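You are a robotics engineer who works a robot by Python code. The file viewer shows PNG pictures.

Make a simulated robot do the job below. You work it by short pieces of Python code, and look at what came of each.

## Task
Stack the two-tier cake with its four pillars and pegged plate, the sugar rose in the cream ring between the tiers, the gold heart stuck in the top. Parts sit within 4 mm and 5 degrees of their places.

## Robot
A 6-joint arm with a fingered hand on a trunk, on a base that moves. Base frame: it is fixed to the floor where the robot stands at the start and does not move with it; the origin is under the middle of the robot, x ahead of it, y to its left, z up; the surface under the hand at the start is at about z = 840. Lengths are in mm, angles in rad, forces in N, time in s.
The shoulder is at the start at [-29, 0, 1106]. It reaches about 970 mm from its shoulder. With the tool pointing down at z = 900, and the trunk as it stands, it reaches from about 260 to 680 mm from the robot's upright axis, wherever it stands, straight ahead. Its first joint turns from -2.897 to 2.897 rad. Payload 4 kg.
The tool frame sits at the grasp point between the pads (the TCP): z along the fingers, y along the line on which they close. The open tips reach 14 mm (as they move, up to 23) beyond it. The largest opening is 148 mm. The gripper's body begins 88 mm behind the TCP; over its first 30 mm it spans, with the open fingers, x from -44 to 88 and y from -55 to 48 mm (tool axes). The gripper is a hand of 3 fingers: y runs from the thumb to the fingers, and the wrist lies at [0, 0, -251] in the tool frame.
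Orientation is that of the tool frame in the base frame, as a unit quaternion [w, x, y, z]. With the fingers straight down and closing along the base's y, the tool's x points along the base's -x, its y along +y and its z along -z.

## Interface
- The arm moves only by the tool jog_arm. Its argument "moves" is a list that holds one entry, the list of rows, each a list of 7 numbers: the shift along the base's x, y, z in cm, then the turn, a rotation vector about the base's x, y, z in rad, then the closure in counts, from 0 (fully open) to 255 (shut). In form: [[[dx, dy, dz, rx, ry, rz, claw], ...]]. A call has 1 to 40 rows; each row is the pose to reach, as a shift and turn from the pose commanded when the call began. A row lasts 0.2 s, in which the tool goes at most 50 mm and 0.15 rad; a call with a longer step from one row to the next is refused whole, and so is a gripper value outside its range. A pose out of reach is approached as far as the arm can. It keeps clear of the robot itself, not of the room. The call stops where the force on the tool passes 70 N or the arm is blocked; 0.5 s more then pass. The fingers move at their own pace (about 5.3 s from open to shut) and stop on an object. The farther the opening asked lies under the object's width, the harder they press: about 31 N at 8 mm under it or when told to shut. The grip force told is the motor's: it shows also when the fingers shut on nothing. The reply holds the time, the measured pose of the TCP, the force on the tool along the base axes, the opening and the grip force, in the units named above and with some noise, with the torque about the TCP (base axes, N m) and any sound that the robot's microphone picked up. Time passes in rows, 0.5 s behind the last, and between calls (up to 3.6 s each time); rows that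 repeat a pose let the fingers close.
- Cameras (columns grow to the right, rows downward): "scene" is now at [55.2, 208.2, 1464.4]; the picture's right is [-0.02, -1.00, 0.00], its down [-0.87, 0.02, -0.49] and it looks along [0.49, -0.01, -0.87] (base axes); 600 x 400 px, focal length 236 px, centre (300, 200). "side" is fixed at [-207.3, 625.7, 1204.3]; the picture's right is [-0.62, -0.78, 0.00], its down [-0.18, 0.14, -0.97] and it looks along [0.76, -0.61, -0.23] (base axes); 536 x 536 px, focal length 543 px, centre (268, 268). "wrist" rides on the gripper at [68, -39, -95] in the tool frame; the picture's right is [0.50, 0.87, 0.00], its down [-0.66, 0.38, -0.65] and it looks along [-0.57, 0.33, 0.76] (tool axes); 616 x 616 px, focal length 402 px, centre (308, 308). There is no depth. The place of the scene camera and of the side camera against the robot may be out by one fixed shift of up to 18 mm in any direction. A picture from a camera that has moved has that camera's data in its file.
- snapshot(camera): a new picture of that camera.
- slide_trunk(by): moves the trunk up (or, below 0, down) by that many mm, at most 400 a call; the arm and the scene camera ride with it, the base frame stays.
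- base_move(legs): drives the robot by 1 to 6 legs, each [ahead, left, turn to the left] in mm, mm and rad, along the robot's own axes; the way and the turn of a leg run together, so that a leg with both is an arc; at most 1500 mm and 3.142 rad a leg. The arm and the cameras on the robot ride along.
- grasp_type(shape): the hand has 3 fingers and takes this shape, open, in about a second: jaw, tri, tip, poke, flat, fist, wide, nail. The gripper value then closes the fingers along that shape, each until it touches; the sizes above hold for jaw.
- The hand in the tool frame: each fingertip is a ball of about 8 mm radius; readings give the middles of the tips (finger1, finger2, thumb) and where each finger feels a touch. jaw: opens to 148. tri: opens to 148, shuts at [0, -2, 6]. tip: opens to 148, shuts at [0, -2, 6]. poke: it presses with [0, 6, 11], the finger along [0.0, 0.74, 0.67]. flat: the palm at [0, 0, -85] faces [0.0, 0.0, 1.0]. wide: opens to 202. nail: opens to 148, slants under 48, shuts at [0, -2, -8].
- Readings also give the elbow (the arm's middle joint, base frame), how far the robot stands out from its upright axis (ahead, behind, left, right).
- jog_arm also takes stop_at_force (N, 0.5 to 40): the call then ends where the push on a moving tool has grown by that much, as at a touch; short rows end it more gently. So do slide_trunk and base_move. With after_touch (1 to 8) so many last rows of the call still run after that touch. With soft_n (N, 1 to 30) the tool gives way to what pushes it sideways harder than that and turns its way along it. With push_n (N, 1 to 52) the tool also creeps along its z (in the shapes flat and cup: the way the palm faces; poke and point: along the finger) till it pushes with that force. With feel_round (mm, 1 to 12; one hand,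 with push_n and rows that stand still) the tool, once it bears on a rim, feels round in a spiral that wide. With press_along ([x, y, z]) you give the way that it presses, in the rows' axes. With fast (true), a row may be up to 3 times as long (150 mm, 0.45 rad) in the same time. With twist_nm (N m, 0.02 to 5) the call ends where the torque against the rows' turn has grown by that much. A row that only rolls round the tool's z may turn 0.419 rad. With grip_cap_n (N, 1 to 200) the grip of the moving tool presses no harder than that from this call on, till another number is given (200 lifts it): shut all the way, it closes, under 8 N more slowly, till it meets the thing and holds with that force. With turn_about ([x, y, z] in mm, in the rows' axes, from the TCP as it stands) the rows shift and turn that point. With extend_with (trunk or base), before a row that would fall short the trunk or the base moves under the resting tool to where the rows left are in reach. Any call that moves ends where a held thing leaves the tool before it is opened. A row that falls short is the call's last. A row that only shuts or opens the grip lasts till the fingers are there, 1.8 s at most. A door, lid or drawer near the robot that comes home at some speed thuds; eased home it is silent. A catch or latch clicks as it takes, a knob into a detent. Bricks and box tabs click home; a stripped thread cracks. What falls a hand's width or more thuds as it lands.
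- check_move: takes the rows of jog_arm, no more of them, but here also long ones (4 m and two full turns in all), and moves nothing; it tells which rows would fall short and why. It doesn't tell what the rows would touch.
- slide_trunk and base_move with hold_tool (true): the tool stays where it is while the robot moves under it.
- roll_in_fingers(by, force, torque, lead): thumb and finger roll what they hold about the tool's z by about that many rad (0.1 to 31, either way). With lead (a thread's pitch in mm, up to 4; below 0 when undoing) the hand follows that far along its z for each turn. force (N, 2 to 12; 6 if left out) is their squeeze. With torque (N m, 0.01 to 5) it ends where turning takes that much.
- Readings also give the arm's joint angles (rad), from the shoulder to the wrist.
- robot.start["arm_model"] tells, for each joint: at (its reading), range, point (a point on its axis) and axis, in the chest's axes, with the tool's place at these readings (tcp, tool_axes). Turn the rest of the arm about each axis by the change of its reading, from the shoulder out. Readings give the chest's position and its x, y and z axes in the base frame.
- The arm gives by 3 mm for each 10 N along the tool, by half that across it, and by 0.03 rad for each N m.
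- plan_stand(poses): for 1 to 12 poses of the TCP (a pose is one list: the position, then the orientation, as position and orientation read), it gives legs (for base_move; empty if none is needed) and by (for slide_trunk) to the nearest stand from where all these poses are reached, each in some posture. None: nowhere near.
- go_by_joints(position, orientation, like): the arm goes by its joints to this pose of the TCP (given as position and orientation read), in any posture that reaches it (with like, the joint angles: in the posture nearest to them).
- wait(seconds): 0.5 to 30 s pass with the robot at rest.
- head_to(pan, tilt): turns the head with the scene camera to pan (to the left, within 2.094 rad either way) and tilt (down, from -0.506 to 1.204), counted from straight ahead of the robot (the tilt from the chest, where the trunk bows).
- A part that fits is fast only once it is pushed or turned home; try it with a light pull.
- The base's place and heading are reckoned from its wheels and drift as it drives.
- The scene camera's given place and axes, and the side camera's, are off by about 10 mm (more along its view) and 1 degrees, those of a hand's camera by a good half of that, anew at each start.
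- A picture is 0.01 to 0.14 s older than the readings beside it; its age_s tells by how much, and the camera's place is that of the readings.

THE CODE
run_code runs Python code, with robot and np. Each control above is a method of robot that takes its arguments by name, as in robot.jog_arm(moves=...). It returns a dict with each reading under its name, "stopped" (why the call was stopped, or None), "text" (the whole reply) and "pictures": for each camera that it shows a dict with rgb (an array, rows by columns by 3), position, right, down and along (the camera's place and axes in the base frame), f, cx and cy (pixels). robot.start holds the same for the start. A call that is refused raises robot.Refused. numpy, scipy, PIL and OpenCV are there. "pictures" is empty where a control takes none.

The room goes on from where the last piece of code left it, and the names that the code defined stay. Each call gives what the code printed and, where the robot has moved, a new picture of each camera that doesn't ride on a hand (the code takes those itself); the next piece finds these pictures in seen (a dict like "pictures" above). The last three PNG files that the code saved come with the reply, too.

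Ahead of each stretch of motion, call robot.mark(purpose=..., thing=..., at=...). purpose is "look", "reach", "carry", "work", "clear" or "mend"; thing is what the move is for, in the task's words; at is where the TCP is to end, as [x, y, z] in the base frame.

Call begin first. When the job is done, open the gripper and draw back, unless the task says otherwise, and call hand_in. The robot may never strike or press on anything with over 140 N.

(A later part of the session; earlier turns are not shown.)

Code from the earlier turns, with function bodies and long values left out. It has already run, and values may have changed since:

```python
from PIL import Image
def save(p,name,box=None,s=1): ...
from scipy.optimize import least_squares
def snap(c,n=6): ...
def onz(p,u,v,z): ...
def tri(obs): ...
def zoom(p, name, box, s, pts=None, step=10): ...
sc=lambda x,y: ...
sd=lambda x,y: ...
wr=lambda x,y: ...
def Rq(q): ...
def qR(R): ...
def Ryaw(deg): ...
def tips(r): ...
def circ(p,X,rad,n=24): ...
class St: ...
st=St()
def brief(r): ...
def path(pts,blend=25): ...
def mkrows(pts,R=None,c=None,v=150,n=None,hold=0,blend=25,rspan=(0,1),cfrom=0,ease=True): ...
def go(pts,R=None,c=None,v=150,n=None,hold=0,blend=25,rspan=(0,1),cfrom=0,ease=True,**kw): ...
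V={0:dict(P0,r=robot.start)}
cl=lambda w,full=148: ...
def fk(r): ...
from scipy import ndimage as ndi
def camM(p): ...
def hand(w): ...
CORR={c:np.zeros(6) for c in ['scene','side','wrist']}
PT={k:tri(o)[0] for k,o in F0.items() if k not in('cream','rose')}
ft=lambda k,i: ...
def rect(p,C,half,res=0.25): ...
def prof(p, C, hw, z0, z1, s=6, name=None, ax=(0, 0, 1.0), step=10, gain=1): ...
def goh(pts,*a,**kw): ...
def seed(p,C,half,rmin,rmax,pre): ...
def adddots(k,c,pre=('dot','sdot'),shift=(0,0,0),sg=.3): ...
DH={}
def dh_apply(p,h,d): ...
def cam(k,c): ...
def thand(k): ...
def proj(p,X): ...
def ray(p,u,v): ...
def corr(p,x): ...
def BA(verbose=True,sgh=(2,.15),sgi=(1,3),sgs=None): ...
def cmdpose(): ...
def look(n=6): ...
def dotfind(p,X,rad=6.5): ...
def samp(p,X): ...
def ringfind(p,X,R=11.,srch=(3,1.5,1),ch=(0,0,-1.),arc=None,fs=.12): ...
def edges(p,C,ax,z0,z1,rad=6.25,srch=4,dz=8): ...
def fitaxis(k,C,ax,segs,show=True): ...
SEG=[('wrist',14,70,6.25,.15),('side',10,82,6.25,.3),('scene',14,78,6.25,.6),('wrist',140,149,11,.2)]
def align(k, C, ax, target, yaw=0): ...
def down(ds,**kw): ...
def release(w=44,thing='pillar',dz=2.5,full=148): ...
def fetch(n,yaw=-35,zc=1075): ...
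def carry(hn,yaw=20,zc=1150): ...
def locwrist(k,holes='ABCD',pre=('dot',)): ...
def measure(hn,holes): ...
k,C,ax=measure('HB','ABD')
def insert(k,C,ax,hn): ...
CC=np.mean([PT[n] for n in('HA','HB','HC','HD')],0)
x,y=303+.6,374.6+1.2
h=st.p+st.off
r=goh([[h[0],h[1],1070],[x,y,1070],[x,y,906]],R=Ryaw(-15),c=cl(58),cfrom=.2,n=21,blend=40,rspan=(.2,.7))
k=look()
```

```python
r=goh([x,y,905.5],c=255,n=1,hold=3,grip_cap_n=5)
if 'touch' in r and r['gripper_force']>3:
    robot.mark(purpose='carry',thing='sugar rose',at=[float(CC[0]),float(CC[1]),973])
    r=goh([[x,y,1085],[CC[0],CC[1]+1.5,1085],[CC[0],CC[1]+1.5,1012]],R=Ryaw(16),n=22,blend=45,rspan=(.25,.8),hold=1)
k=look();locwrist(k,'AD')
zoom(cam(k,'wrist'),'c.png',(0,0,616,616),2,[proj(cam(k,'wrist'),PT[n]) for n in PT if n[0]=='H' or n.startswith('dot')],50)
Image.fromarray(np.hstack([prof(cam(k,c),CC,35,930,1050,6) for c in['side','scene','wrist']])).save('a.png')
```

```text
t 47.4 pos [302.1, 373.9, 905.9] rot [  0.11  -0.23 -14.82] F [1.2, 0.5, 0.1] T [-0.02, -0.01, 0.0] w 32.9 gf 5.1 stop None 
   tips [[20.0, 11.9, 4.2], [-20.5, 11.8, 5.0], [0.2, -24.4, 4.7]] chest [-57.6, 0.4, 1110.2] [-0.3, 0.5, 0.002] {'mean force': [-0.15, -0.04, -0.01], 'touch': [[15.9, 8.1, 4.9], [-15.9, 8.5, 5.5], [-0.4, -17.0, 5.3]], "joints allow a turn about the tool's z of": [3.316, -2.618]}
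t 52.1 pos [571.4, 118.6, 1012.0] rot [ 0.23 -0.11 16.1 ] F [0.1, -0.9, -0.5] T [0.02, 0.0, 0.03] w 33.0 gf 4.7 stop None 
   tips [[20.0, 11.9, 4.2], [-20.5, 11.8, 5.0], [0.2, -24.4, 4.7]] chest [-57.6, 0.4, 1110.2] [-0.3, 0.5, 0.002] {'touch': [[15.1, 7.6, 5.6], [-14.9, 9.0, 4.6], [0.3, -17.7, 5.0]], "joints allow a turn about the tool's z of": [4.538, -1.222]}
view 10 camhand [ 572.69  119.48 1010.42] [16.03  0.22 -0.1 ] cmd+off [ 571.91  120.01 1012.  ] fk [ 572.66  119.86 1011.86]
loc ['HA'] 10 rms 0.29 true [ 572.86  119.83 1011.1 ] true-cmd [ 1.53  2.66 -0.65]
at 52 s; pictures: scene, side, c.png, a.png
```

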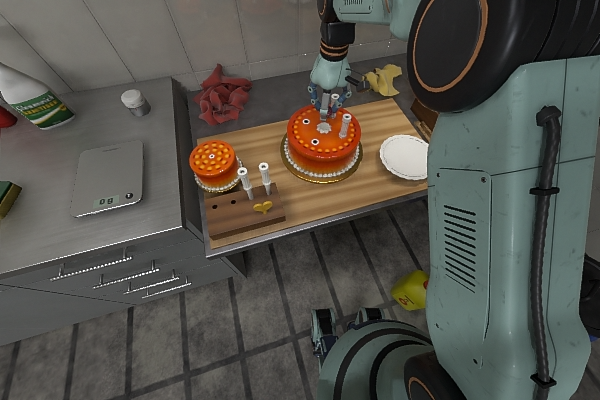

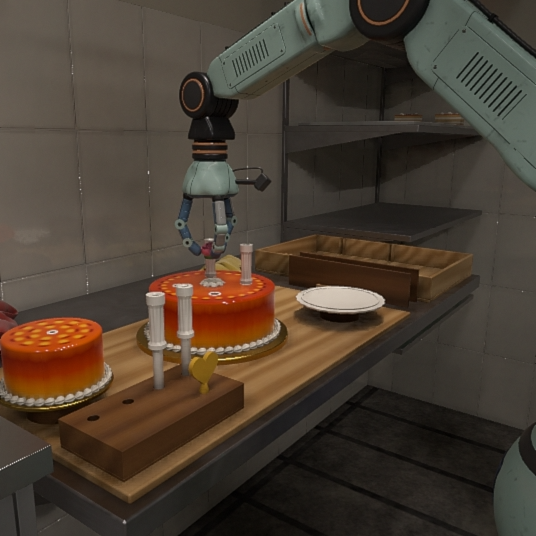

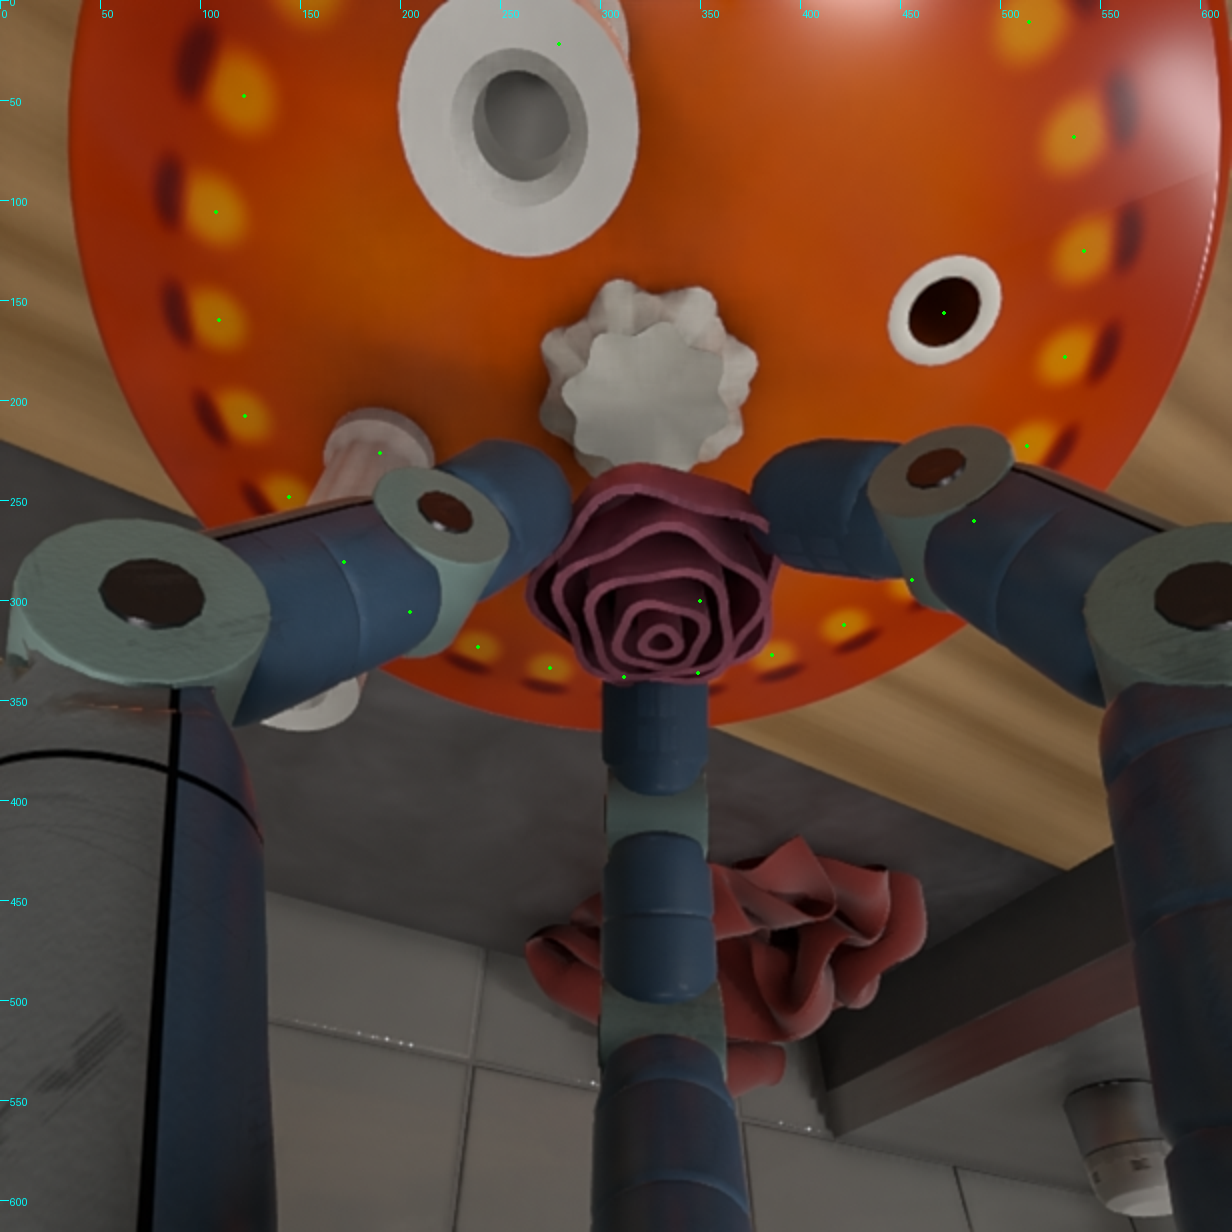

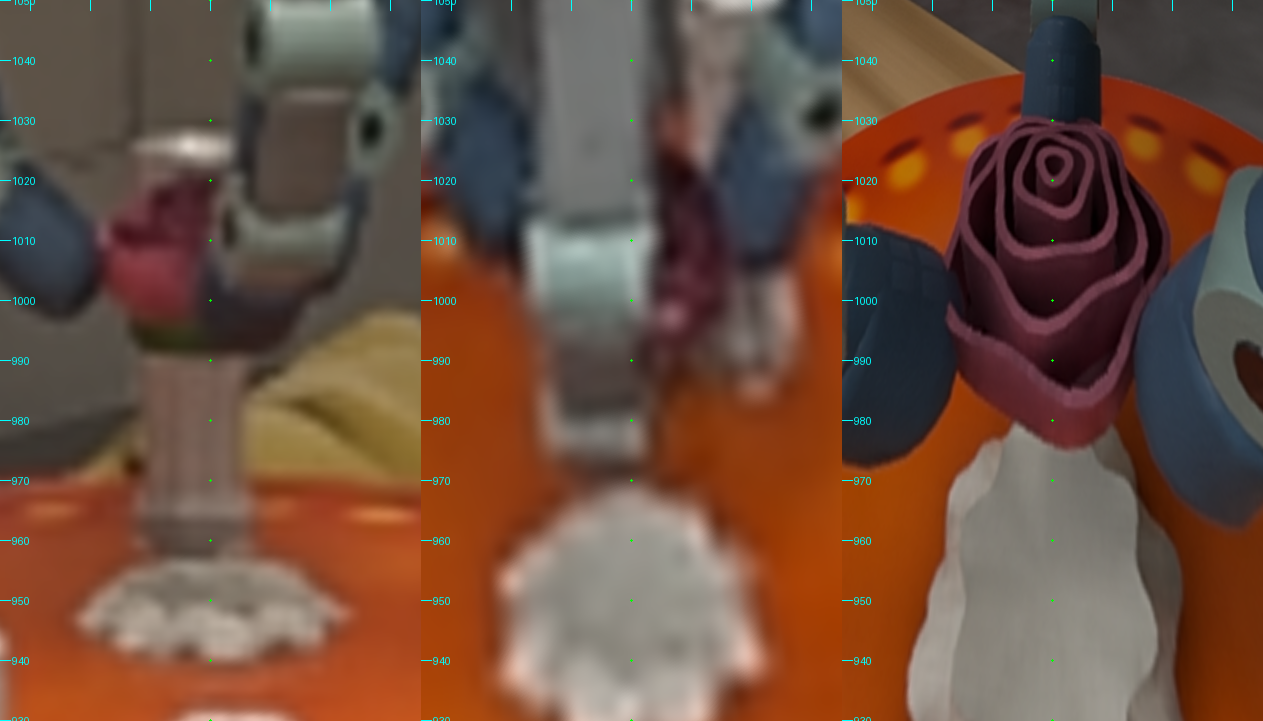

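```python
r=go(st.p+[-.8,-.8,-33],n=4)
r=down([2,4,6,7.5,9,10.5,12,13.5,15,16.5,18],stop_at_force=2)
k=look();locwrist(k,'AD')
zoom(cam(k,'wrist'),'c.png',(150,150,500,450),3,None,50)
Image.fromarray(np.hstack([prof(cam(k,c),CC,35,930,1020,7) for c in['side','wrist']])).save('a.png')
```

```text
t 53.4 pos [570.9, 116.6, 981.5] rot [ 0.23 -0.23 16.1 ] F [-0.7, 0.7, -0.1] T [-0.01, -0.01, 0.01] w 33.0 gf 5.1 stop None 
   tips [[20.0, 11.9, 4.2], [-20.5, 11.8, 5.0], [0.2, -24.4, 4.7]] chest [-57.6, 0.4, 1110.2] [-0.3, 0.5, 0.002] {'touch': [[15.0, 9.1, 4.3], [-15.4, 8.8, 4.8], [0.1, -17.7, 5.4]], "joints allow a turn about the tool's z of": [4.538, -1.222]}
t 55.4 pos [569.6, 117.0, 971.2] rot [ 0.23 -0.23 15.98] F [-0.2, -0.3, 2.0] T [-0.01, 0.01, -0.01] w 31.9 gf 5.2 stop stopped in row 8: the force on the tool changed by as much as was asked; the commanded pose now lies on the row's line, as far along as the tool got 
   tips [[20.8, 10.8, 5.9], [-19.5, 11.8, 6.0], [0.2, -24.4, 4.7]] chest [-57.7, 0.4, 1110.2] [-0.3, 0.5, 0.002] {'touch': [[15.2, 7.9, 5.1], [-14.2, 8.8, 4.7], [0.4, -17.9, 5.1]], "joints allow a turn about the tool's z of": [4.538, -1.222], 'stopped in row 8': "the force on the tool changed by as much as was asked; the commanded pose now lies on the row's line, as far along as the tool got"}
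   cmd [570.39 116.28 969.57]
view 11 camhand [572.4  118.06 969.87] [16.08  0.18 -0.2 ] cmd+off [570.98 119.12 969.82] fk [571.06 117.97 969.54]
loc ['HA', 'HD'] 12 rms 0.33 true [572.01 117.98 968.96] true-cmd [ 1.62  1.7  -0.61]
at 55 s; pictures: scene, side, c.png, a.png
```

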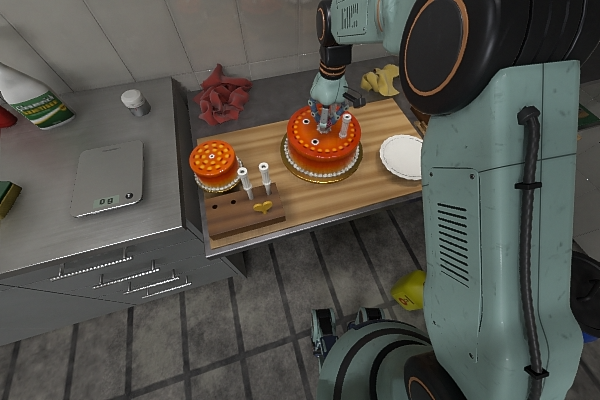

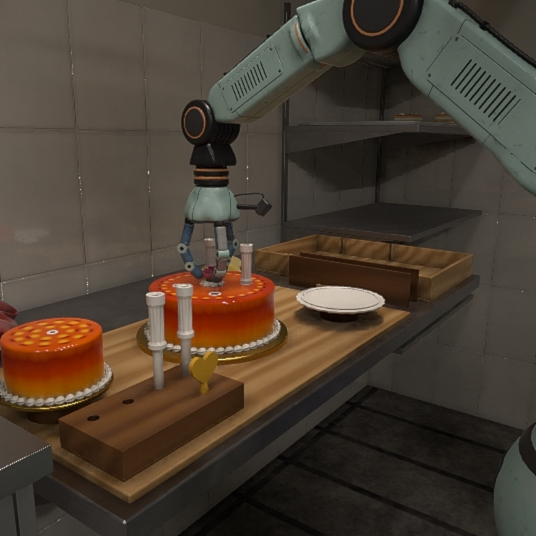

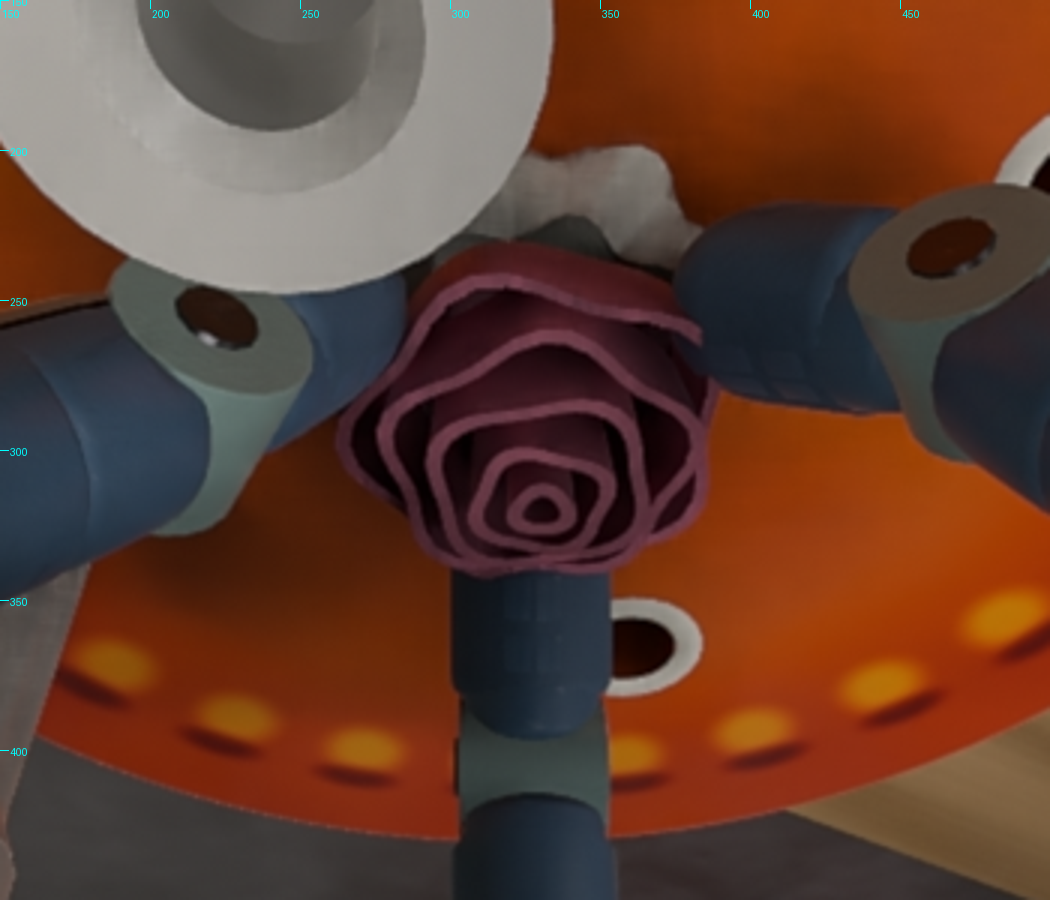

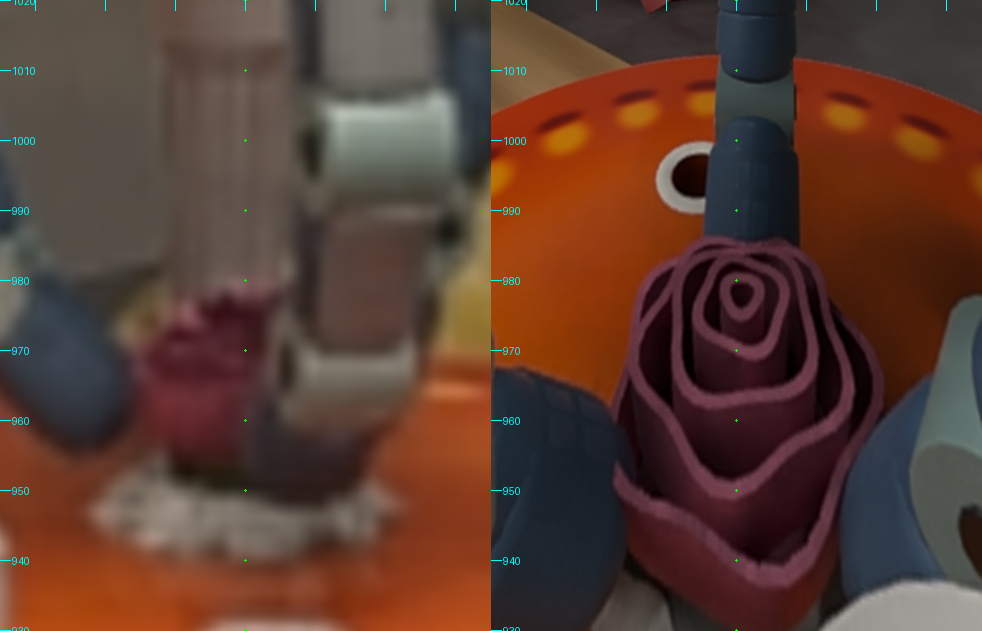

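```python
r=release(52,'sugar rose',.5);assert r['width']>45
def fetch(n,yaw=-35,zc=1070):
    x,y=PT[n][:2]+[1.,1.2]
    robot.mark(purpose='reach',thing='pillar',at=[float(x),float(y),969])
    h=st.p+st.off
    r=goh([[h[0],h[1],zc],[x,y,zc],[x,y,969]],R=Ryaw(yaw),c=cl(44),cfrom=.2,n=18,blend=40,rspan=(.22,.75))
    assert not r['stopped']
    r=goh([x,y,969],c=255,n=1,hold=1,grip_cap_n=20)
    return r
r=fetch('P3',55)
assert 10<r['width']<20
r=carry('HD',45)
k,C,ax=measure('HD','AD')
```

```text
t 57.1 pos [569.6, 117.0, 971.2] rot [ 0.23 -0.23 15.98] F [0.7, 0.0, 0.4] T [0.03, 0.01, -0.05] w 53.2 gf 0.1 stop None 
   tips [[29.6, 17.0, 5.6], [-29.8, 17.6, 5.7], [0.6, -34.5, 6.1]] chest [-57.6, 0.4, 1110.2] [-0.3, 0.5, 0.002] {'mean force': [-0.01, -0.02, -0.14], "joints allow a turn about the tool's z of": [4.538, -1.222]}
t 61.0 pos [373.1, 326.0, 970.8] rot [-0.24 -0.12 55.03] F [-0.2, -0.8, 0.7] T [0.0, 0.01, 0.01] w 43.2 gf 0.1 stop None 
   tips [[26.0, 14.6, 5.9], [-26.4, 14.1, 5.8], [-0.1, -30.3, 5.6]] chest [-57.6, 0.4, 1110.2] [-0.3, 0.5, 0.002] {"joints allow a turn about the tool's z of": [4.712, -1.222]}
t 62.8 pos [373.0, 326.1, 971.1] rot [-0.24 -0.12 54.92] F [-0.2, 0.4, -0.2] T [0.0, 0.02, -0.03] w 12.2 gf 20.3 stop None 
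   tips [[13.8, 7.5, 4.7], [-13.8, 6.9, 5.6], [-0.5, -11.6, 5.0]] chest [-57.6, 0.4, 1110.2] [-0.3, 0.5, 0.002] {'mean force': [0.08, -0.1, 0.01], 'touch': [[9.0, 5.9, 5.2], [-8.3, 5.3, 4.6], [0.6, -6.2, 5.1]], "joints allow a turn about the tool's z of": [4.712, -1.222]}
t 67.9 pos [600.5, 168.5, 1079.8] rot [ 0.12  0.12 45.18] F [0.4, -0.6, -0.1] T [-0.02, 0.0, 0.03] w 12.5 gf 20.3 stop None 
   tips [[13.8, 7.5, 4.7], [-12.5, 7.8, 4.7], [-0.5, -11.6, 5.0]] chest [-57.6, 0.4, 1110.2] [-0.3, 0.5, 0.002] {'touch': [[8.6, 6.1, 5.3], [-8.6, 5.1, 4.8], [0.2, -6.0, 4.7]], "joints allow a turn about the tool's z of": [5.061, -0.873]}
view 12 camhand [ 600.72  169.67 1075.84] [45.29  0.14  0.13] cmd+off [ 601.23  170.72 1078.  ] fk [ 601.14  170.14 1077.44]
loc ['HA', 'HD'] 10 rms 0.42 true [ 602.82  169.59 1077.72] true-cmd [ 2.18  1.71 -0.04]
wrist [ 0.04 -0.01  0.04  0.04 -0.06 -0.07 -0.02 -0.05]
side [-0.09 -0.08 -0.08 -0.02  0.08 -0.42 -0.31 -0.26  0.05]
scene [1.01 0.71 0.92 0.67 0.22 0.98 0.88 0.34]
tip [601.96 169.5  965.42] lean deg [-0.84  0.44]
[601.23 170.72 944.66]
at 68 s; pictures: scene, side, a.png, c.png
```

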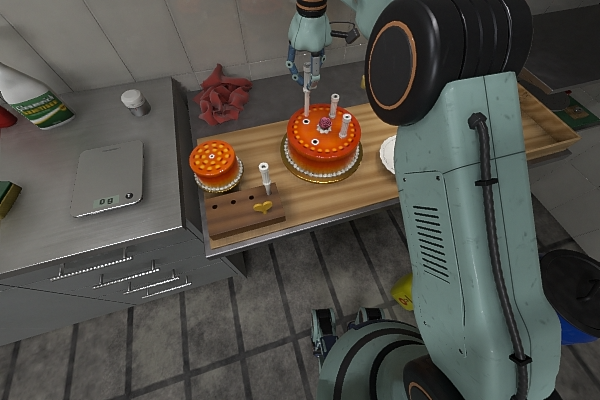

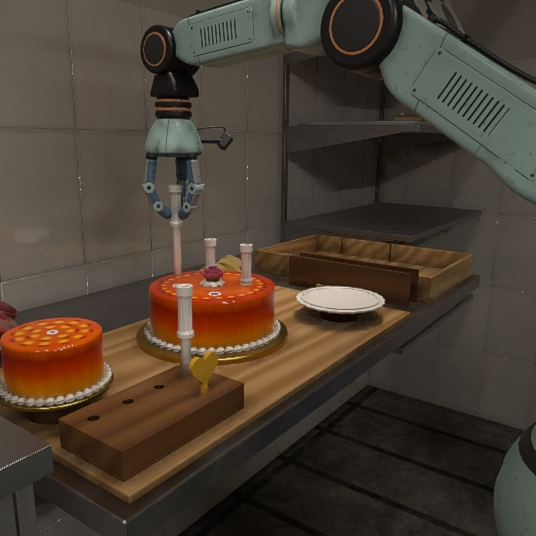

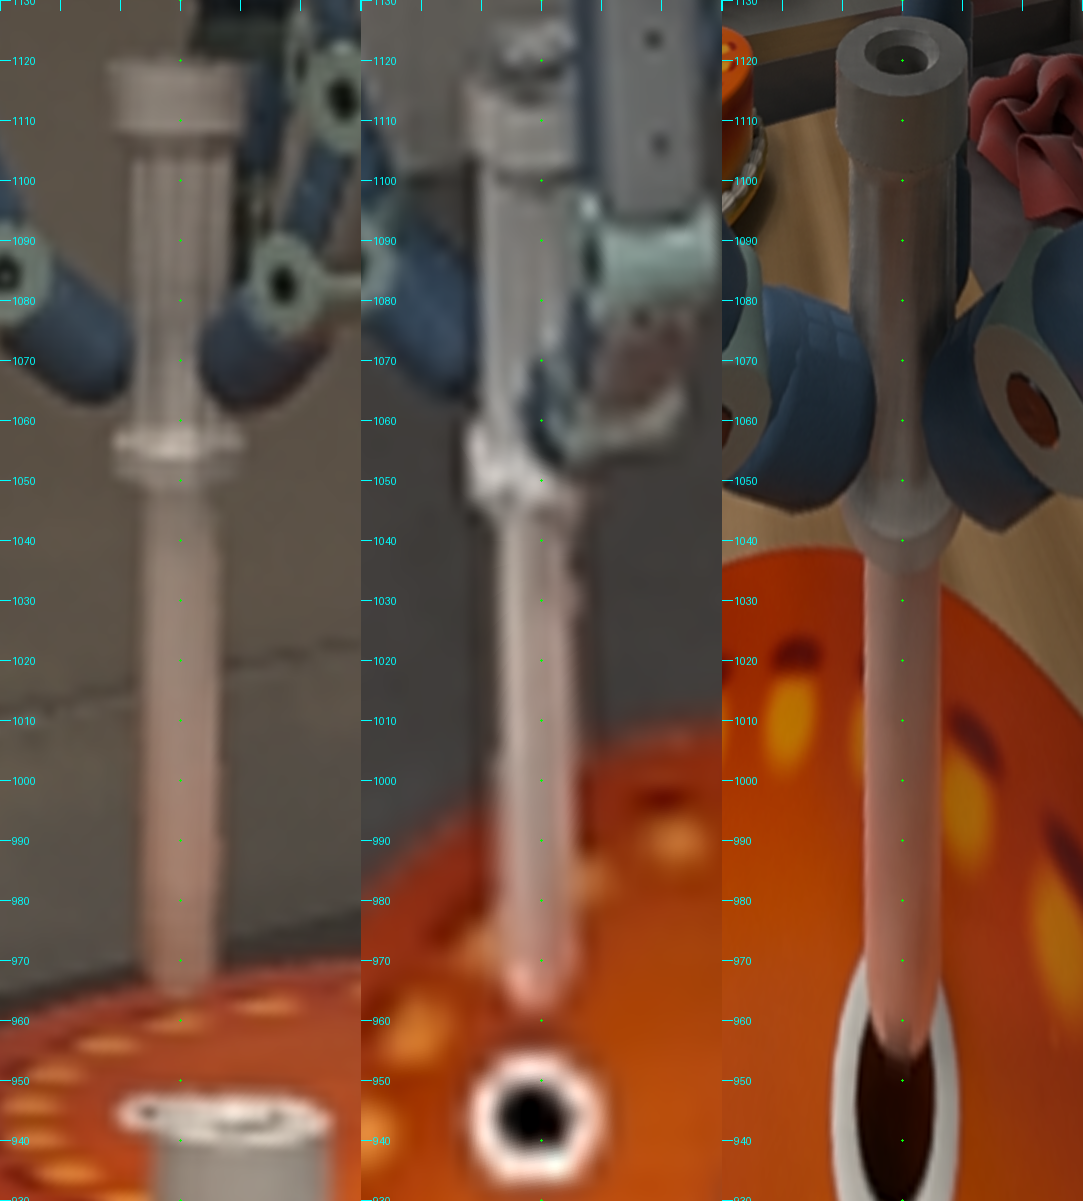

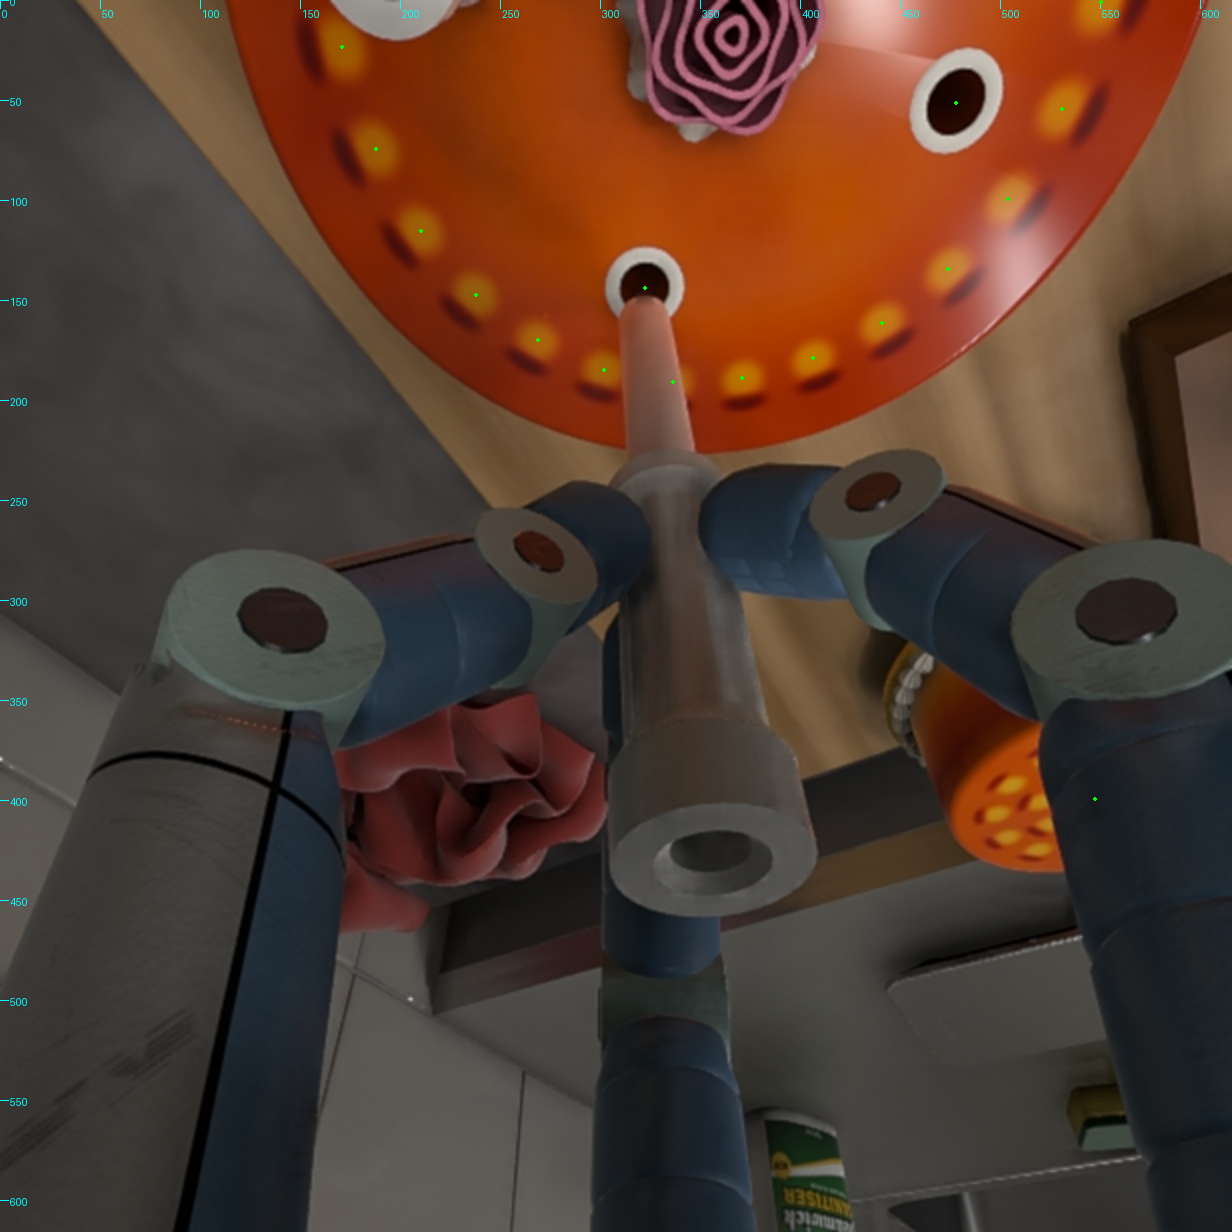

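```python
C[2]=964.7
r=insert(k,C,ax,'HD')
import shutil;shutil.copy('a.png','b.png')
assert r['position'][2]<976 and r['wrist_force'][2]>2
r=release(42);assert r['width']>34
r=fetch('P4',38)
assert 10<r['width']<20
H=PT['HA'];h=st.p+st.off
robot.mark(purpose='carry',thing='pillar',at=[float(H[0]),float(H[1]),972])
r=goh([[h[0],h[1],1095],[H[0],H[1],1078]],R=Ryaw(36),n=14,blend=50,rspan=(.3,.9),hold=1)
k,C,ax=measure('HA','A')
```

```text
t 68.9 pos [602.1, 170.1, 1065.0] rot [ 0.35  0.59 44.77] F [1.2, 0.2, -0.3] T [-0.04, 0.0, -0.04] w 12.5 gf 20.0 stop None 
   tips [[13.8, 7.5, 4.7], [-12.5, 7.8, 4.7], [-0.5, -11.6, 5.0]] chest [-57.6, 0.5, 1110.2] [-0.3, 0.5, 0.002] {'touch': [[8.0, 5.3, 5.1], [-7.8, 7.0, 4.8], [1.5, -5.5, 4.9]], "joints allow a turn about the tool's z of": [5.061, -0.873]}
t 73.4 pos [602.5, 168.8, 973.9] rot [ 0.71  0.35 44.77] F [0.5, -0.8, 6.0] T [-0.04, 0.03, 0.0] w 12.3 gf 19.2 stop None 
   tips [[13.8, 7.5, 4.7], [-12.5, 7.8, 4.7], [-0.8, -9.4, 5.1]] chest [-58.0, 0.2, 1110.3] [-0.3, 0.5, 0.002] {'touch': [[8.8, 6.0, 5.3], [-7.3, 6.6, 4.7], [0.2, -5.0, 4.4]], "joints allow a turn about the tool's z of": [5.061, -0.873]}
   cmd [601.57 168.23 969.18]
view 13 camhand [602.43 169.1  972.84] [44.86  0.54  0.53] cmd+off [602.16 171.07 969.43] fk [602.53 170.25 972.69]
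t 74.5 pos [601.2, 169.0, 972.3] rot [ 0.82  0.35 44.77] F [0.7, 0.3, 0.2] T [0.03, -0.01, 0.0] w 43.3 gf 0.0 stop None 
   tips [[26.4, 15.2, 5.8], [-25.1, 14.9, 6.5], [0.2, -28.6, 6.1]] chest [-57.6, 0.4, 1110.2] [-0.3, 0.5, 0.002] {'mean force': [0.22, -0.14, 0.97], "joints allow a turn about the tool's z of": [5.061, -0.873]}
t 78.5 pos [386.7, 278.0, 969.1] rot [ 0.12  0.12 38.07] F [0.4, 0.5, -1.7] T [-0.04, 0.03, -0.01] w 44.7 gf 0.0 stop None 
   tips [[26.4, 15.2, 5.8], [-25.8, 14.9, 5.5], [-0.1, -29.3, 5.7]] chest [-57.6, 0.5, 1110.2] [-0.3, 0.5, 0.002] {"joints allow a turn about the tool's z of": [4.538, -1.396]}
t 80.4 pos [386.7, 277.9, 969.3] rot [ 0.12  0.12 38.07] F [-0.5, 0.2, -0.6] T [0.02, 0.01, -0.03] w 14.0 gf 20.4 stop None 
   tips [[13.7, 7.2, 4.8], [-12.1, 7.0, 4.8], [0.1, -11.7, 5.0]] chest [-57.6, 0.4, 1110.2] [-0.3, 0.5, 0.002] {'mean force': [-0.05, -0.01, 0.19], 'touch': [[9.2, 4.3, 5.0], [-7.0, 5.4, 5.0], [-0.8, -6.3, 5.1]], "joints allow a turn about the tool's z of": [4.538, -1.396]}
t 83.6 pos [517.8, 146.1, 1077.4] rot [ 0.12 -0.12 35.75] F [1.2, -0.1, -0.9] T [0.04, -0.02, 0.0] w 14.0 gf 19.9 stop None 
   tips [[13.7, 7.2, 4.8], [-12.1, 7.0, 4.8], [0.1, -11.7, 5.0]] chest [-57.7, 0.4, 1110.2] [-0.3, 0.5, 0.002] {'touch': [[8.9, 4.6, 4.7], [-8.2, 5.1, 4.5], [-0.2, -6.9, 5.3]], "joints allow a turn about the tool's z of": [4.887, -1.047]}
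view 14 camhand [ 517.95  146.33 1077.94] [35.77  0.08 -0.08] cmd+off [ 519.72  147.83 1078.  ] fk [ 518.88  147.04 1077.77]
loc ['HA'] 9 rms 0.28 true [ 519.29  147.03 1077.91] true-cmd [0.16 2.04 0.15]
wrist [ 0.06  0.06 -0.04 -0.04 -0.04  0.06 -0.04 -0.04]
side [-0.97 -0.22  0.12 -1.48 -0.28  0.12  0.92 -1.09 -0.19]
scene [-0.07  0.68  0.32  0.67  0.72  0.52  0.17 -0.14]
tip [518.85 147.03 965.61] lean deg [-0.24  0.62]
[519.72 147.83 944.68]
at 84 s; pictures: scene, side, b.png, a.png, c.png
```

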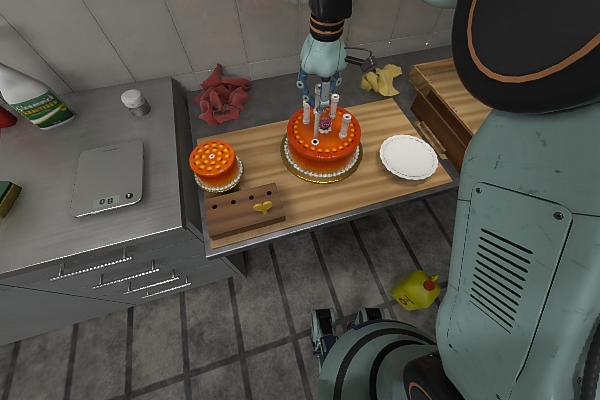

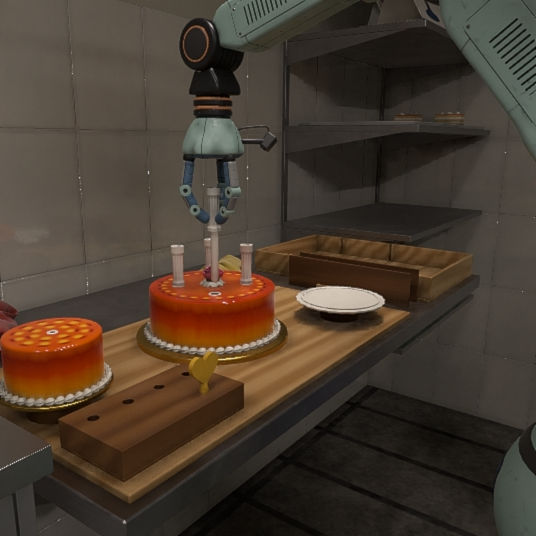

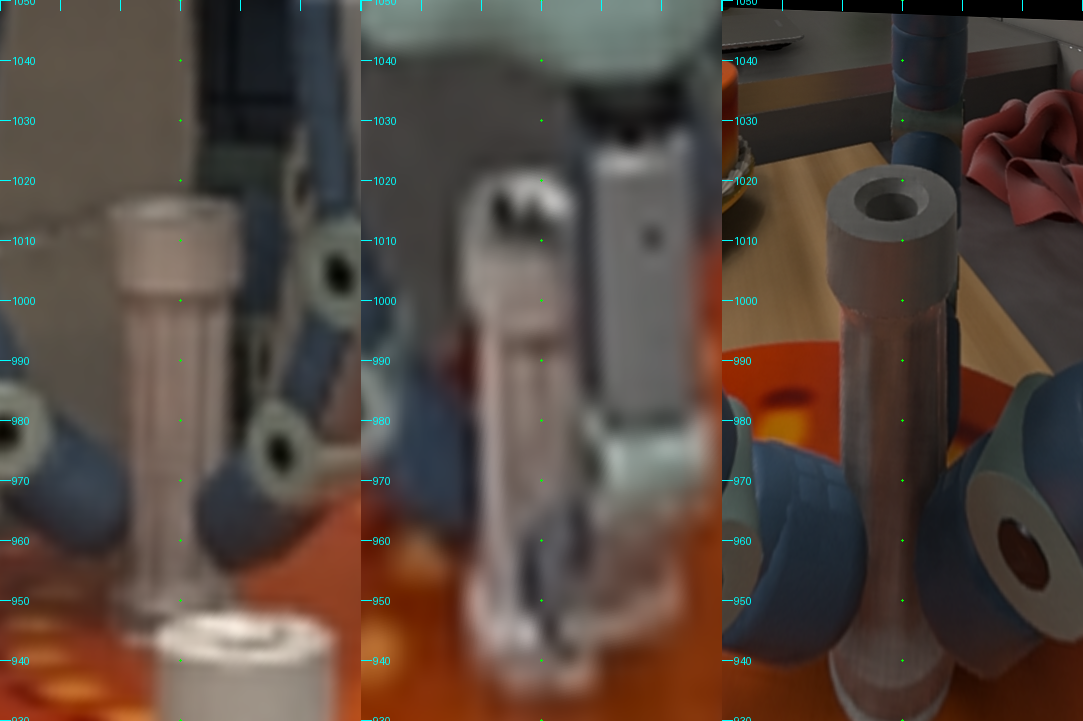

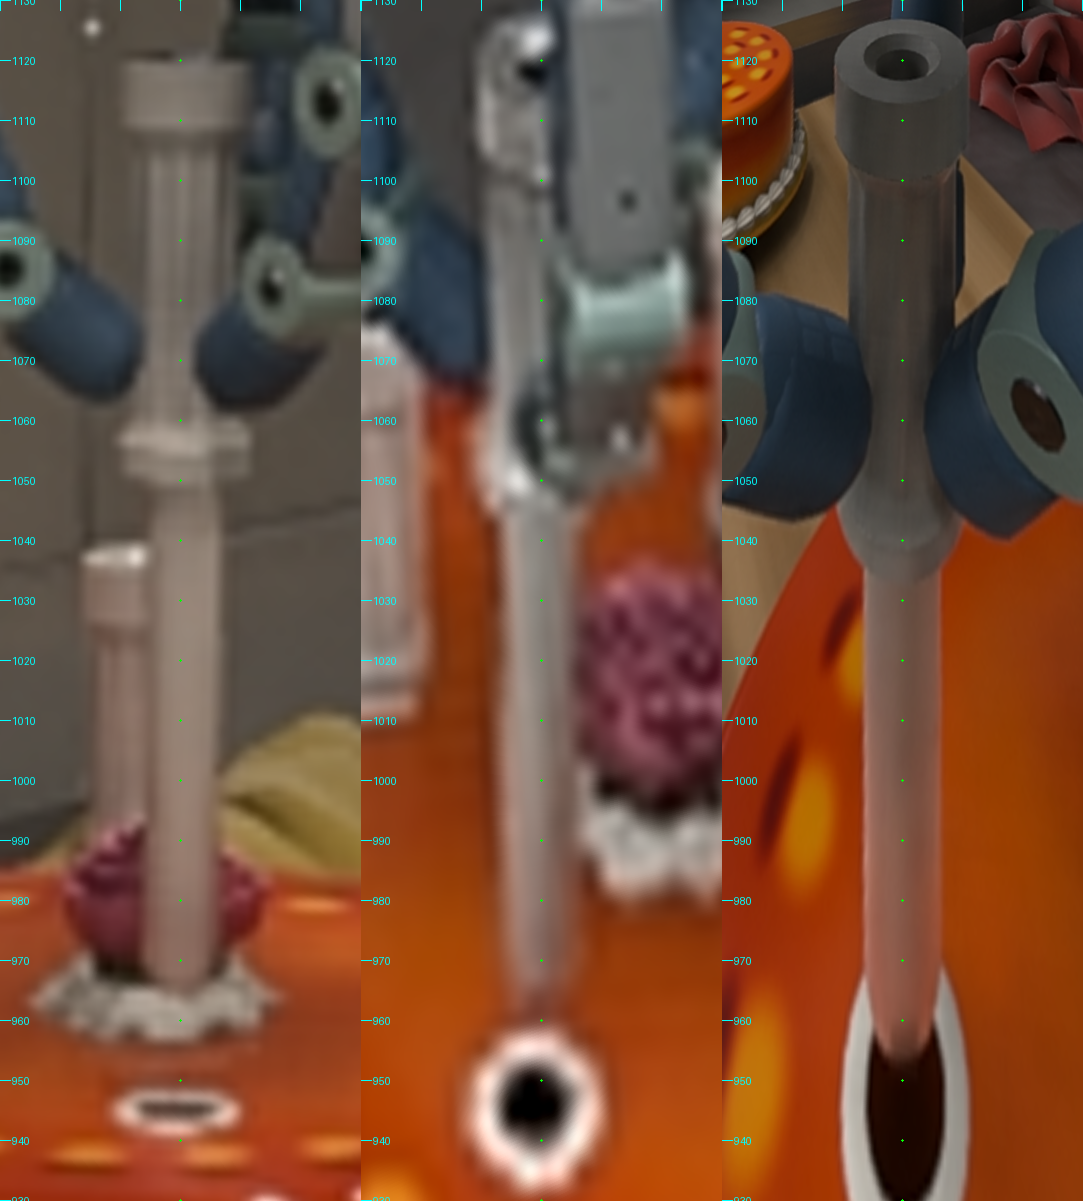

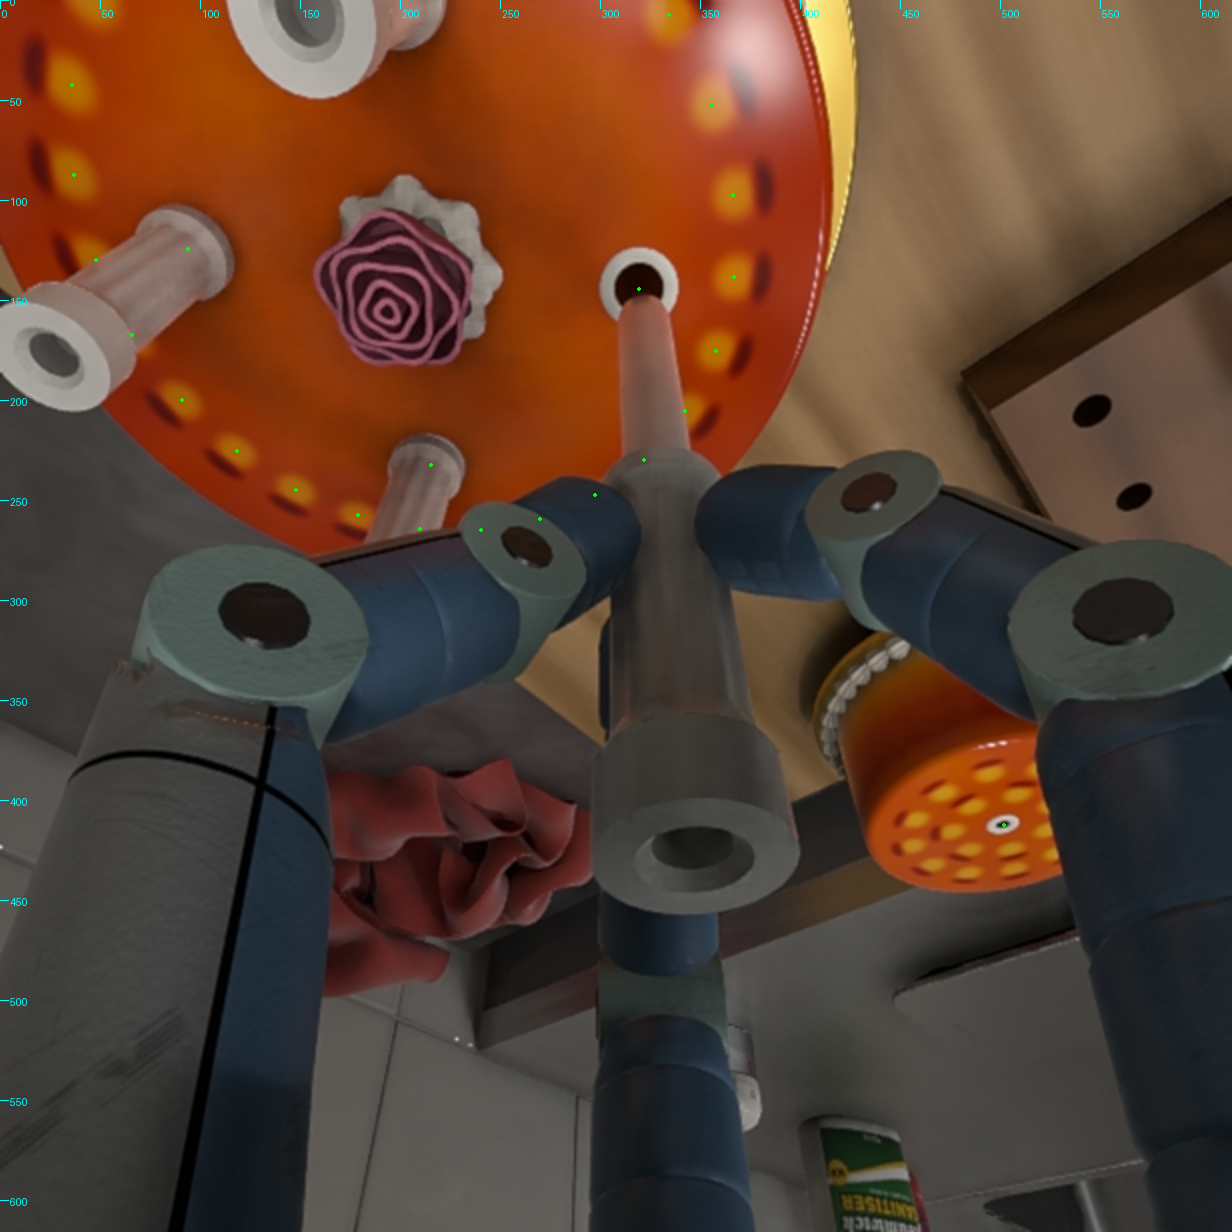

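```python
C=C+[.16,.37,-.7];ax=np.r_[np.radians([-.46,.12]),1];ax/=np.linalg.norm(ax)
r=insert(k,C,ax,'HA')
k=max(V)
# plate: inner ring and rim, at several heights
def outline(p,C,half=105):
    im,G=rect(p,C,half,.25);im=im.astype(float);b=im[...,2];c0=b[b.shape[0]//2,b.shape[1]//2]
    m=(b>.62*c0)&(im[...,0]<1.45*b)&(im[...,0]>.9*b);l,n=ndi.label(ndi.binary_opening(ndi.binary_fill_holes(m),iterations=3));m=l==l[b.shape[0]//2,b.shape[1]//2]
    e=m&~ndi.binary_erosion(m);Q=G[e]
    s=least_squares(lambda x:np.linalg.norm(Q[:,:2]-x[:2],axis=1)-x[2],np.r_[C[:2],80],loss='cauchy');return s.x,Q
X=tri([(cam(1,'scene'),408.5,156.5),(cam(1,'side'),340.5,298)])[0];print(X)
for z in(872,877,882,887):
    print(z,[outline(cam(kk,c),np.r_[X[:2],z])[0] for kk,c in[(0,'wrist'),(1,'scene'),(1,'side')]])
Image.fromarray(np.hstack([rect(cam(kk,c),np.r_[X[:2],879],130,.5)[0] for kk,c in[(0,'wrist'),(1,'scene'),(1,'side')]])).save('b.png')
prof(cam(1,'side'),X,100,830,920,6,'c.png',gain=2.5);
```

```text
t 84.5 pos [521.6, 146.0, 1066.2] rot [ 0.12  0.35 35.89] F [-0.1, -0.2, -0.6] T [0.01, -0.01, -0.02] w 14.0 gf 19.7 stop None 
   tips [[13.7, 7.2, 4.8], [-12.1, 7.0, 4.8], [0.1, -11.7, 5.0]] chest [-57.6, 0.4, 1110.2] [-0.3, 0.5, 0.002] {'touch': [[8.3, 4.7, 5.0], [-8.3, 4.7, 5.1], [-0.7, -7.3, 4.5]], "joints allow a turn about the tool's z of": [4.887, -1.047]}
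t 89.8 pos [519.3, 145.5, 973.9] rot [ 0.12  0.35 35.89] F [-0.2, -0.1, 2.0] T [0.0, 0.01, -0.01] w 14.3 gf 20.2 stop stopped in row 22: the force on the tool changed by as much as was asked; the commanded pose now lies on the row's line, as far along as the tool got 
   tips [[12.4, 7.9, 4.8], [-12.1, 7.0, 4.8], [0.1, -11.7, 5.0]] chest [-57.8, 0.4, 1110.2] [-0.3, 0.5, 0.002] {'touch': [[9.0, 5.0, 5.2], [-8.7, 5.4, 5.0], [0.3, -6.9, 4.6]], "joints allow a turn about the tool's z of": [4.887, -1.047], 'stopped in row 22': "the force on the tool changed by as much as was asked; the commanded pose now lies on the row's line, as far along as the tool got"}
   cmd [520.85 144.83 972.13]
view 15 camhand [520.42 146.21 972.09] [35.81  0.11  0.45] cmd+off [521.44 147.68 972.38] fk [520.73 147.08 973.11]
[ 508.5  -141.67  888.47]
872 [array([ 519.31, -146.38,   91.84]), array([ 524.16, -152.43,   90.4 ]), array([ 541.8 , -175.7 ,   89.54])]
877 [array([ 516.79, -145.7 ,   90.59]), array([ 520.23, -149.35,   89.68]), array([ 531.86, -165.07,   89.7 ])]
882 [array([ 514.28, -145.01,   89.34]), array([ 516.18, -146.28,   88.91]), array([ 522.59, -155.19,   90.25])]
887 [array([ 511.77, -144.33,   88.09]), array([ 512.11, -143.21,   88.13]), array([ 510.93, -142.97,   88.82])]
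at 90 s; pictures: scene, side, a.png, b.png, c.png
```

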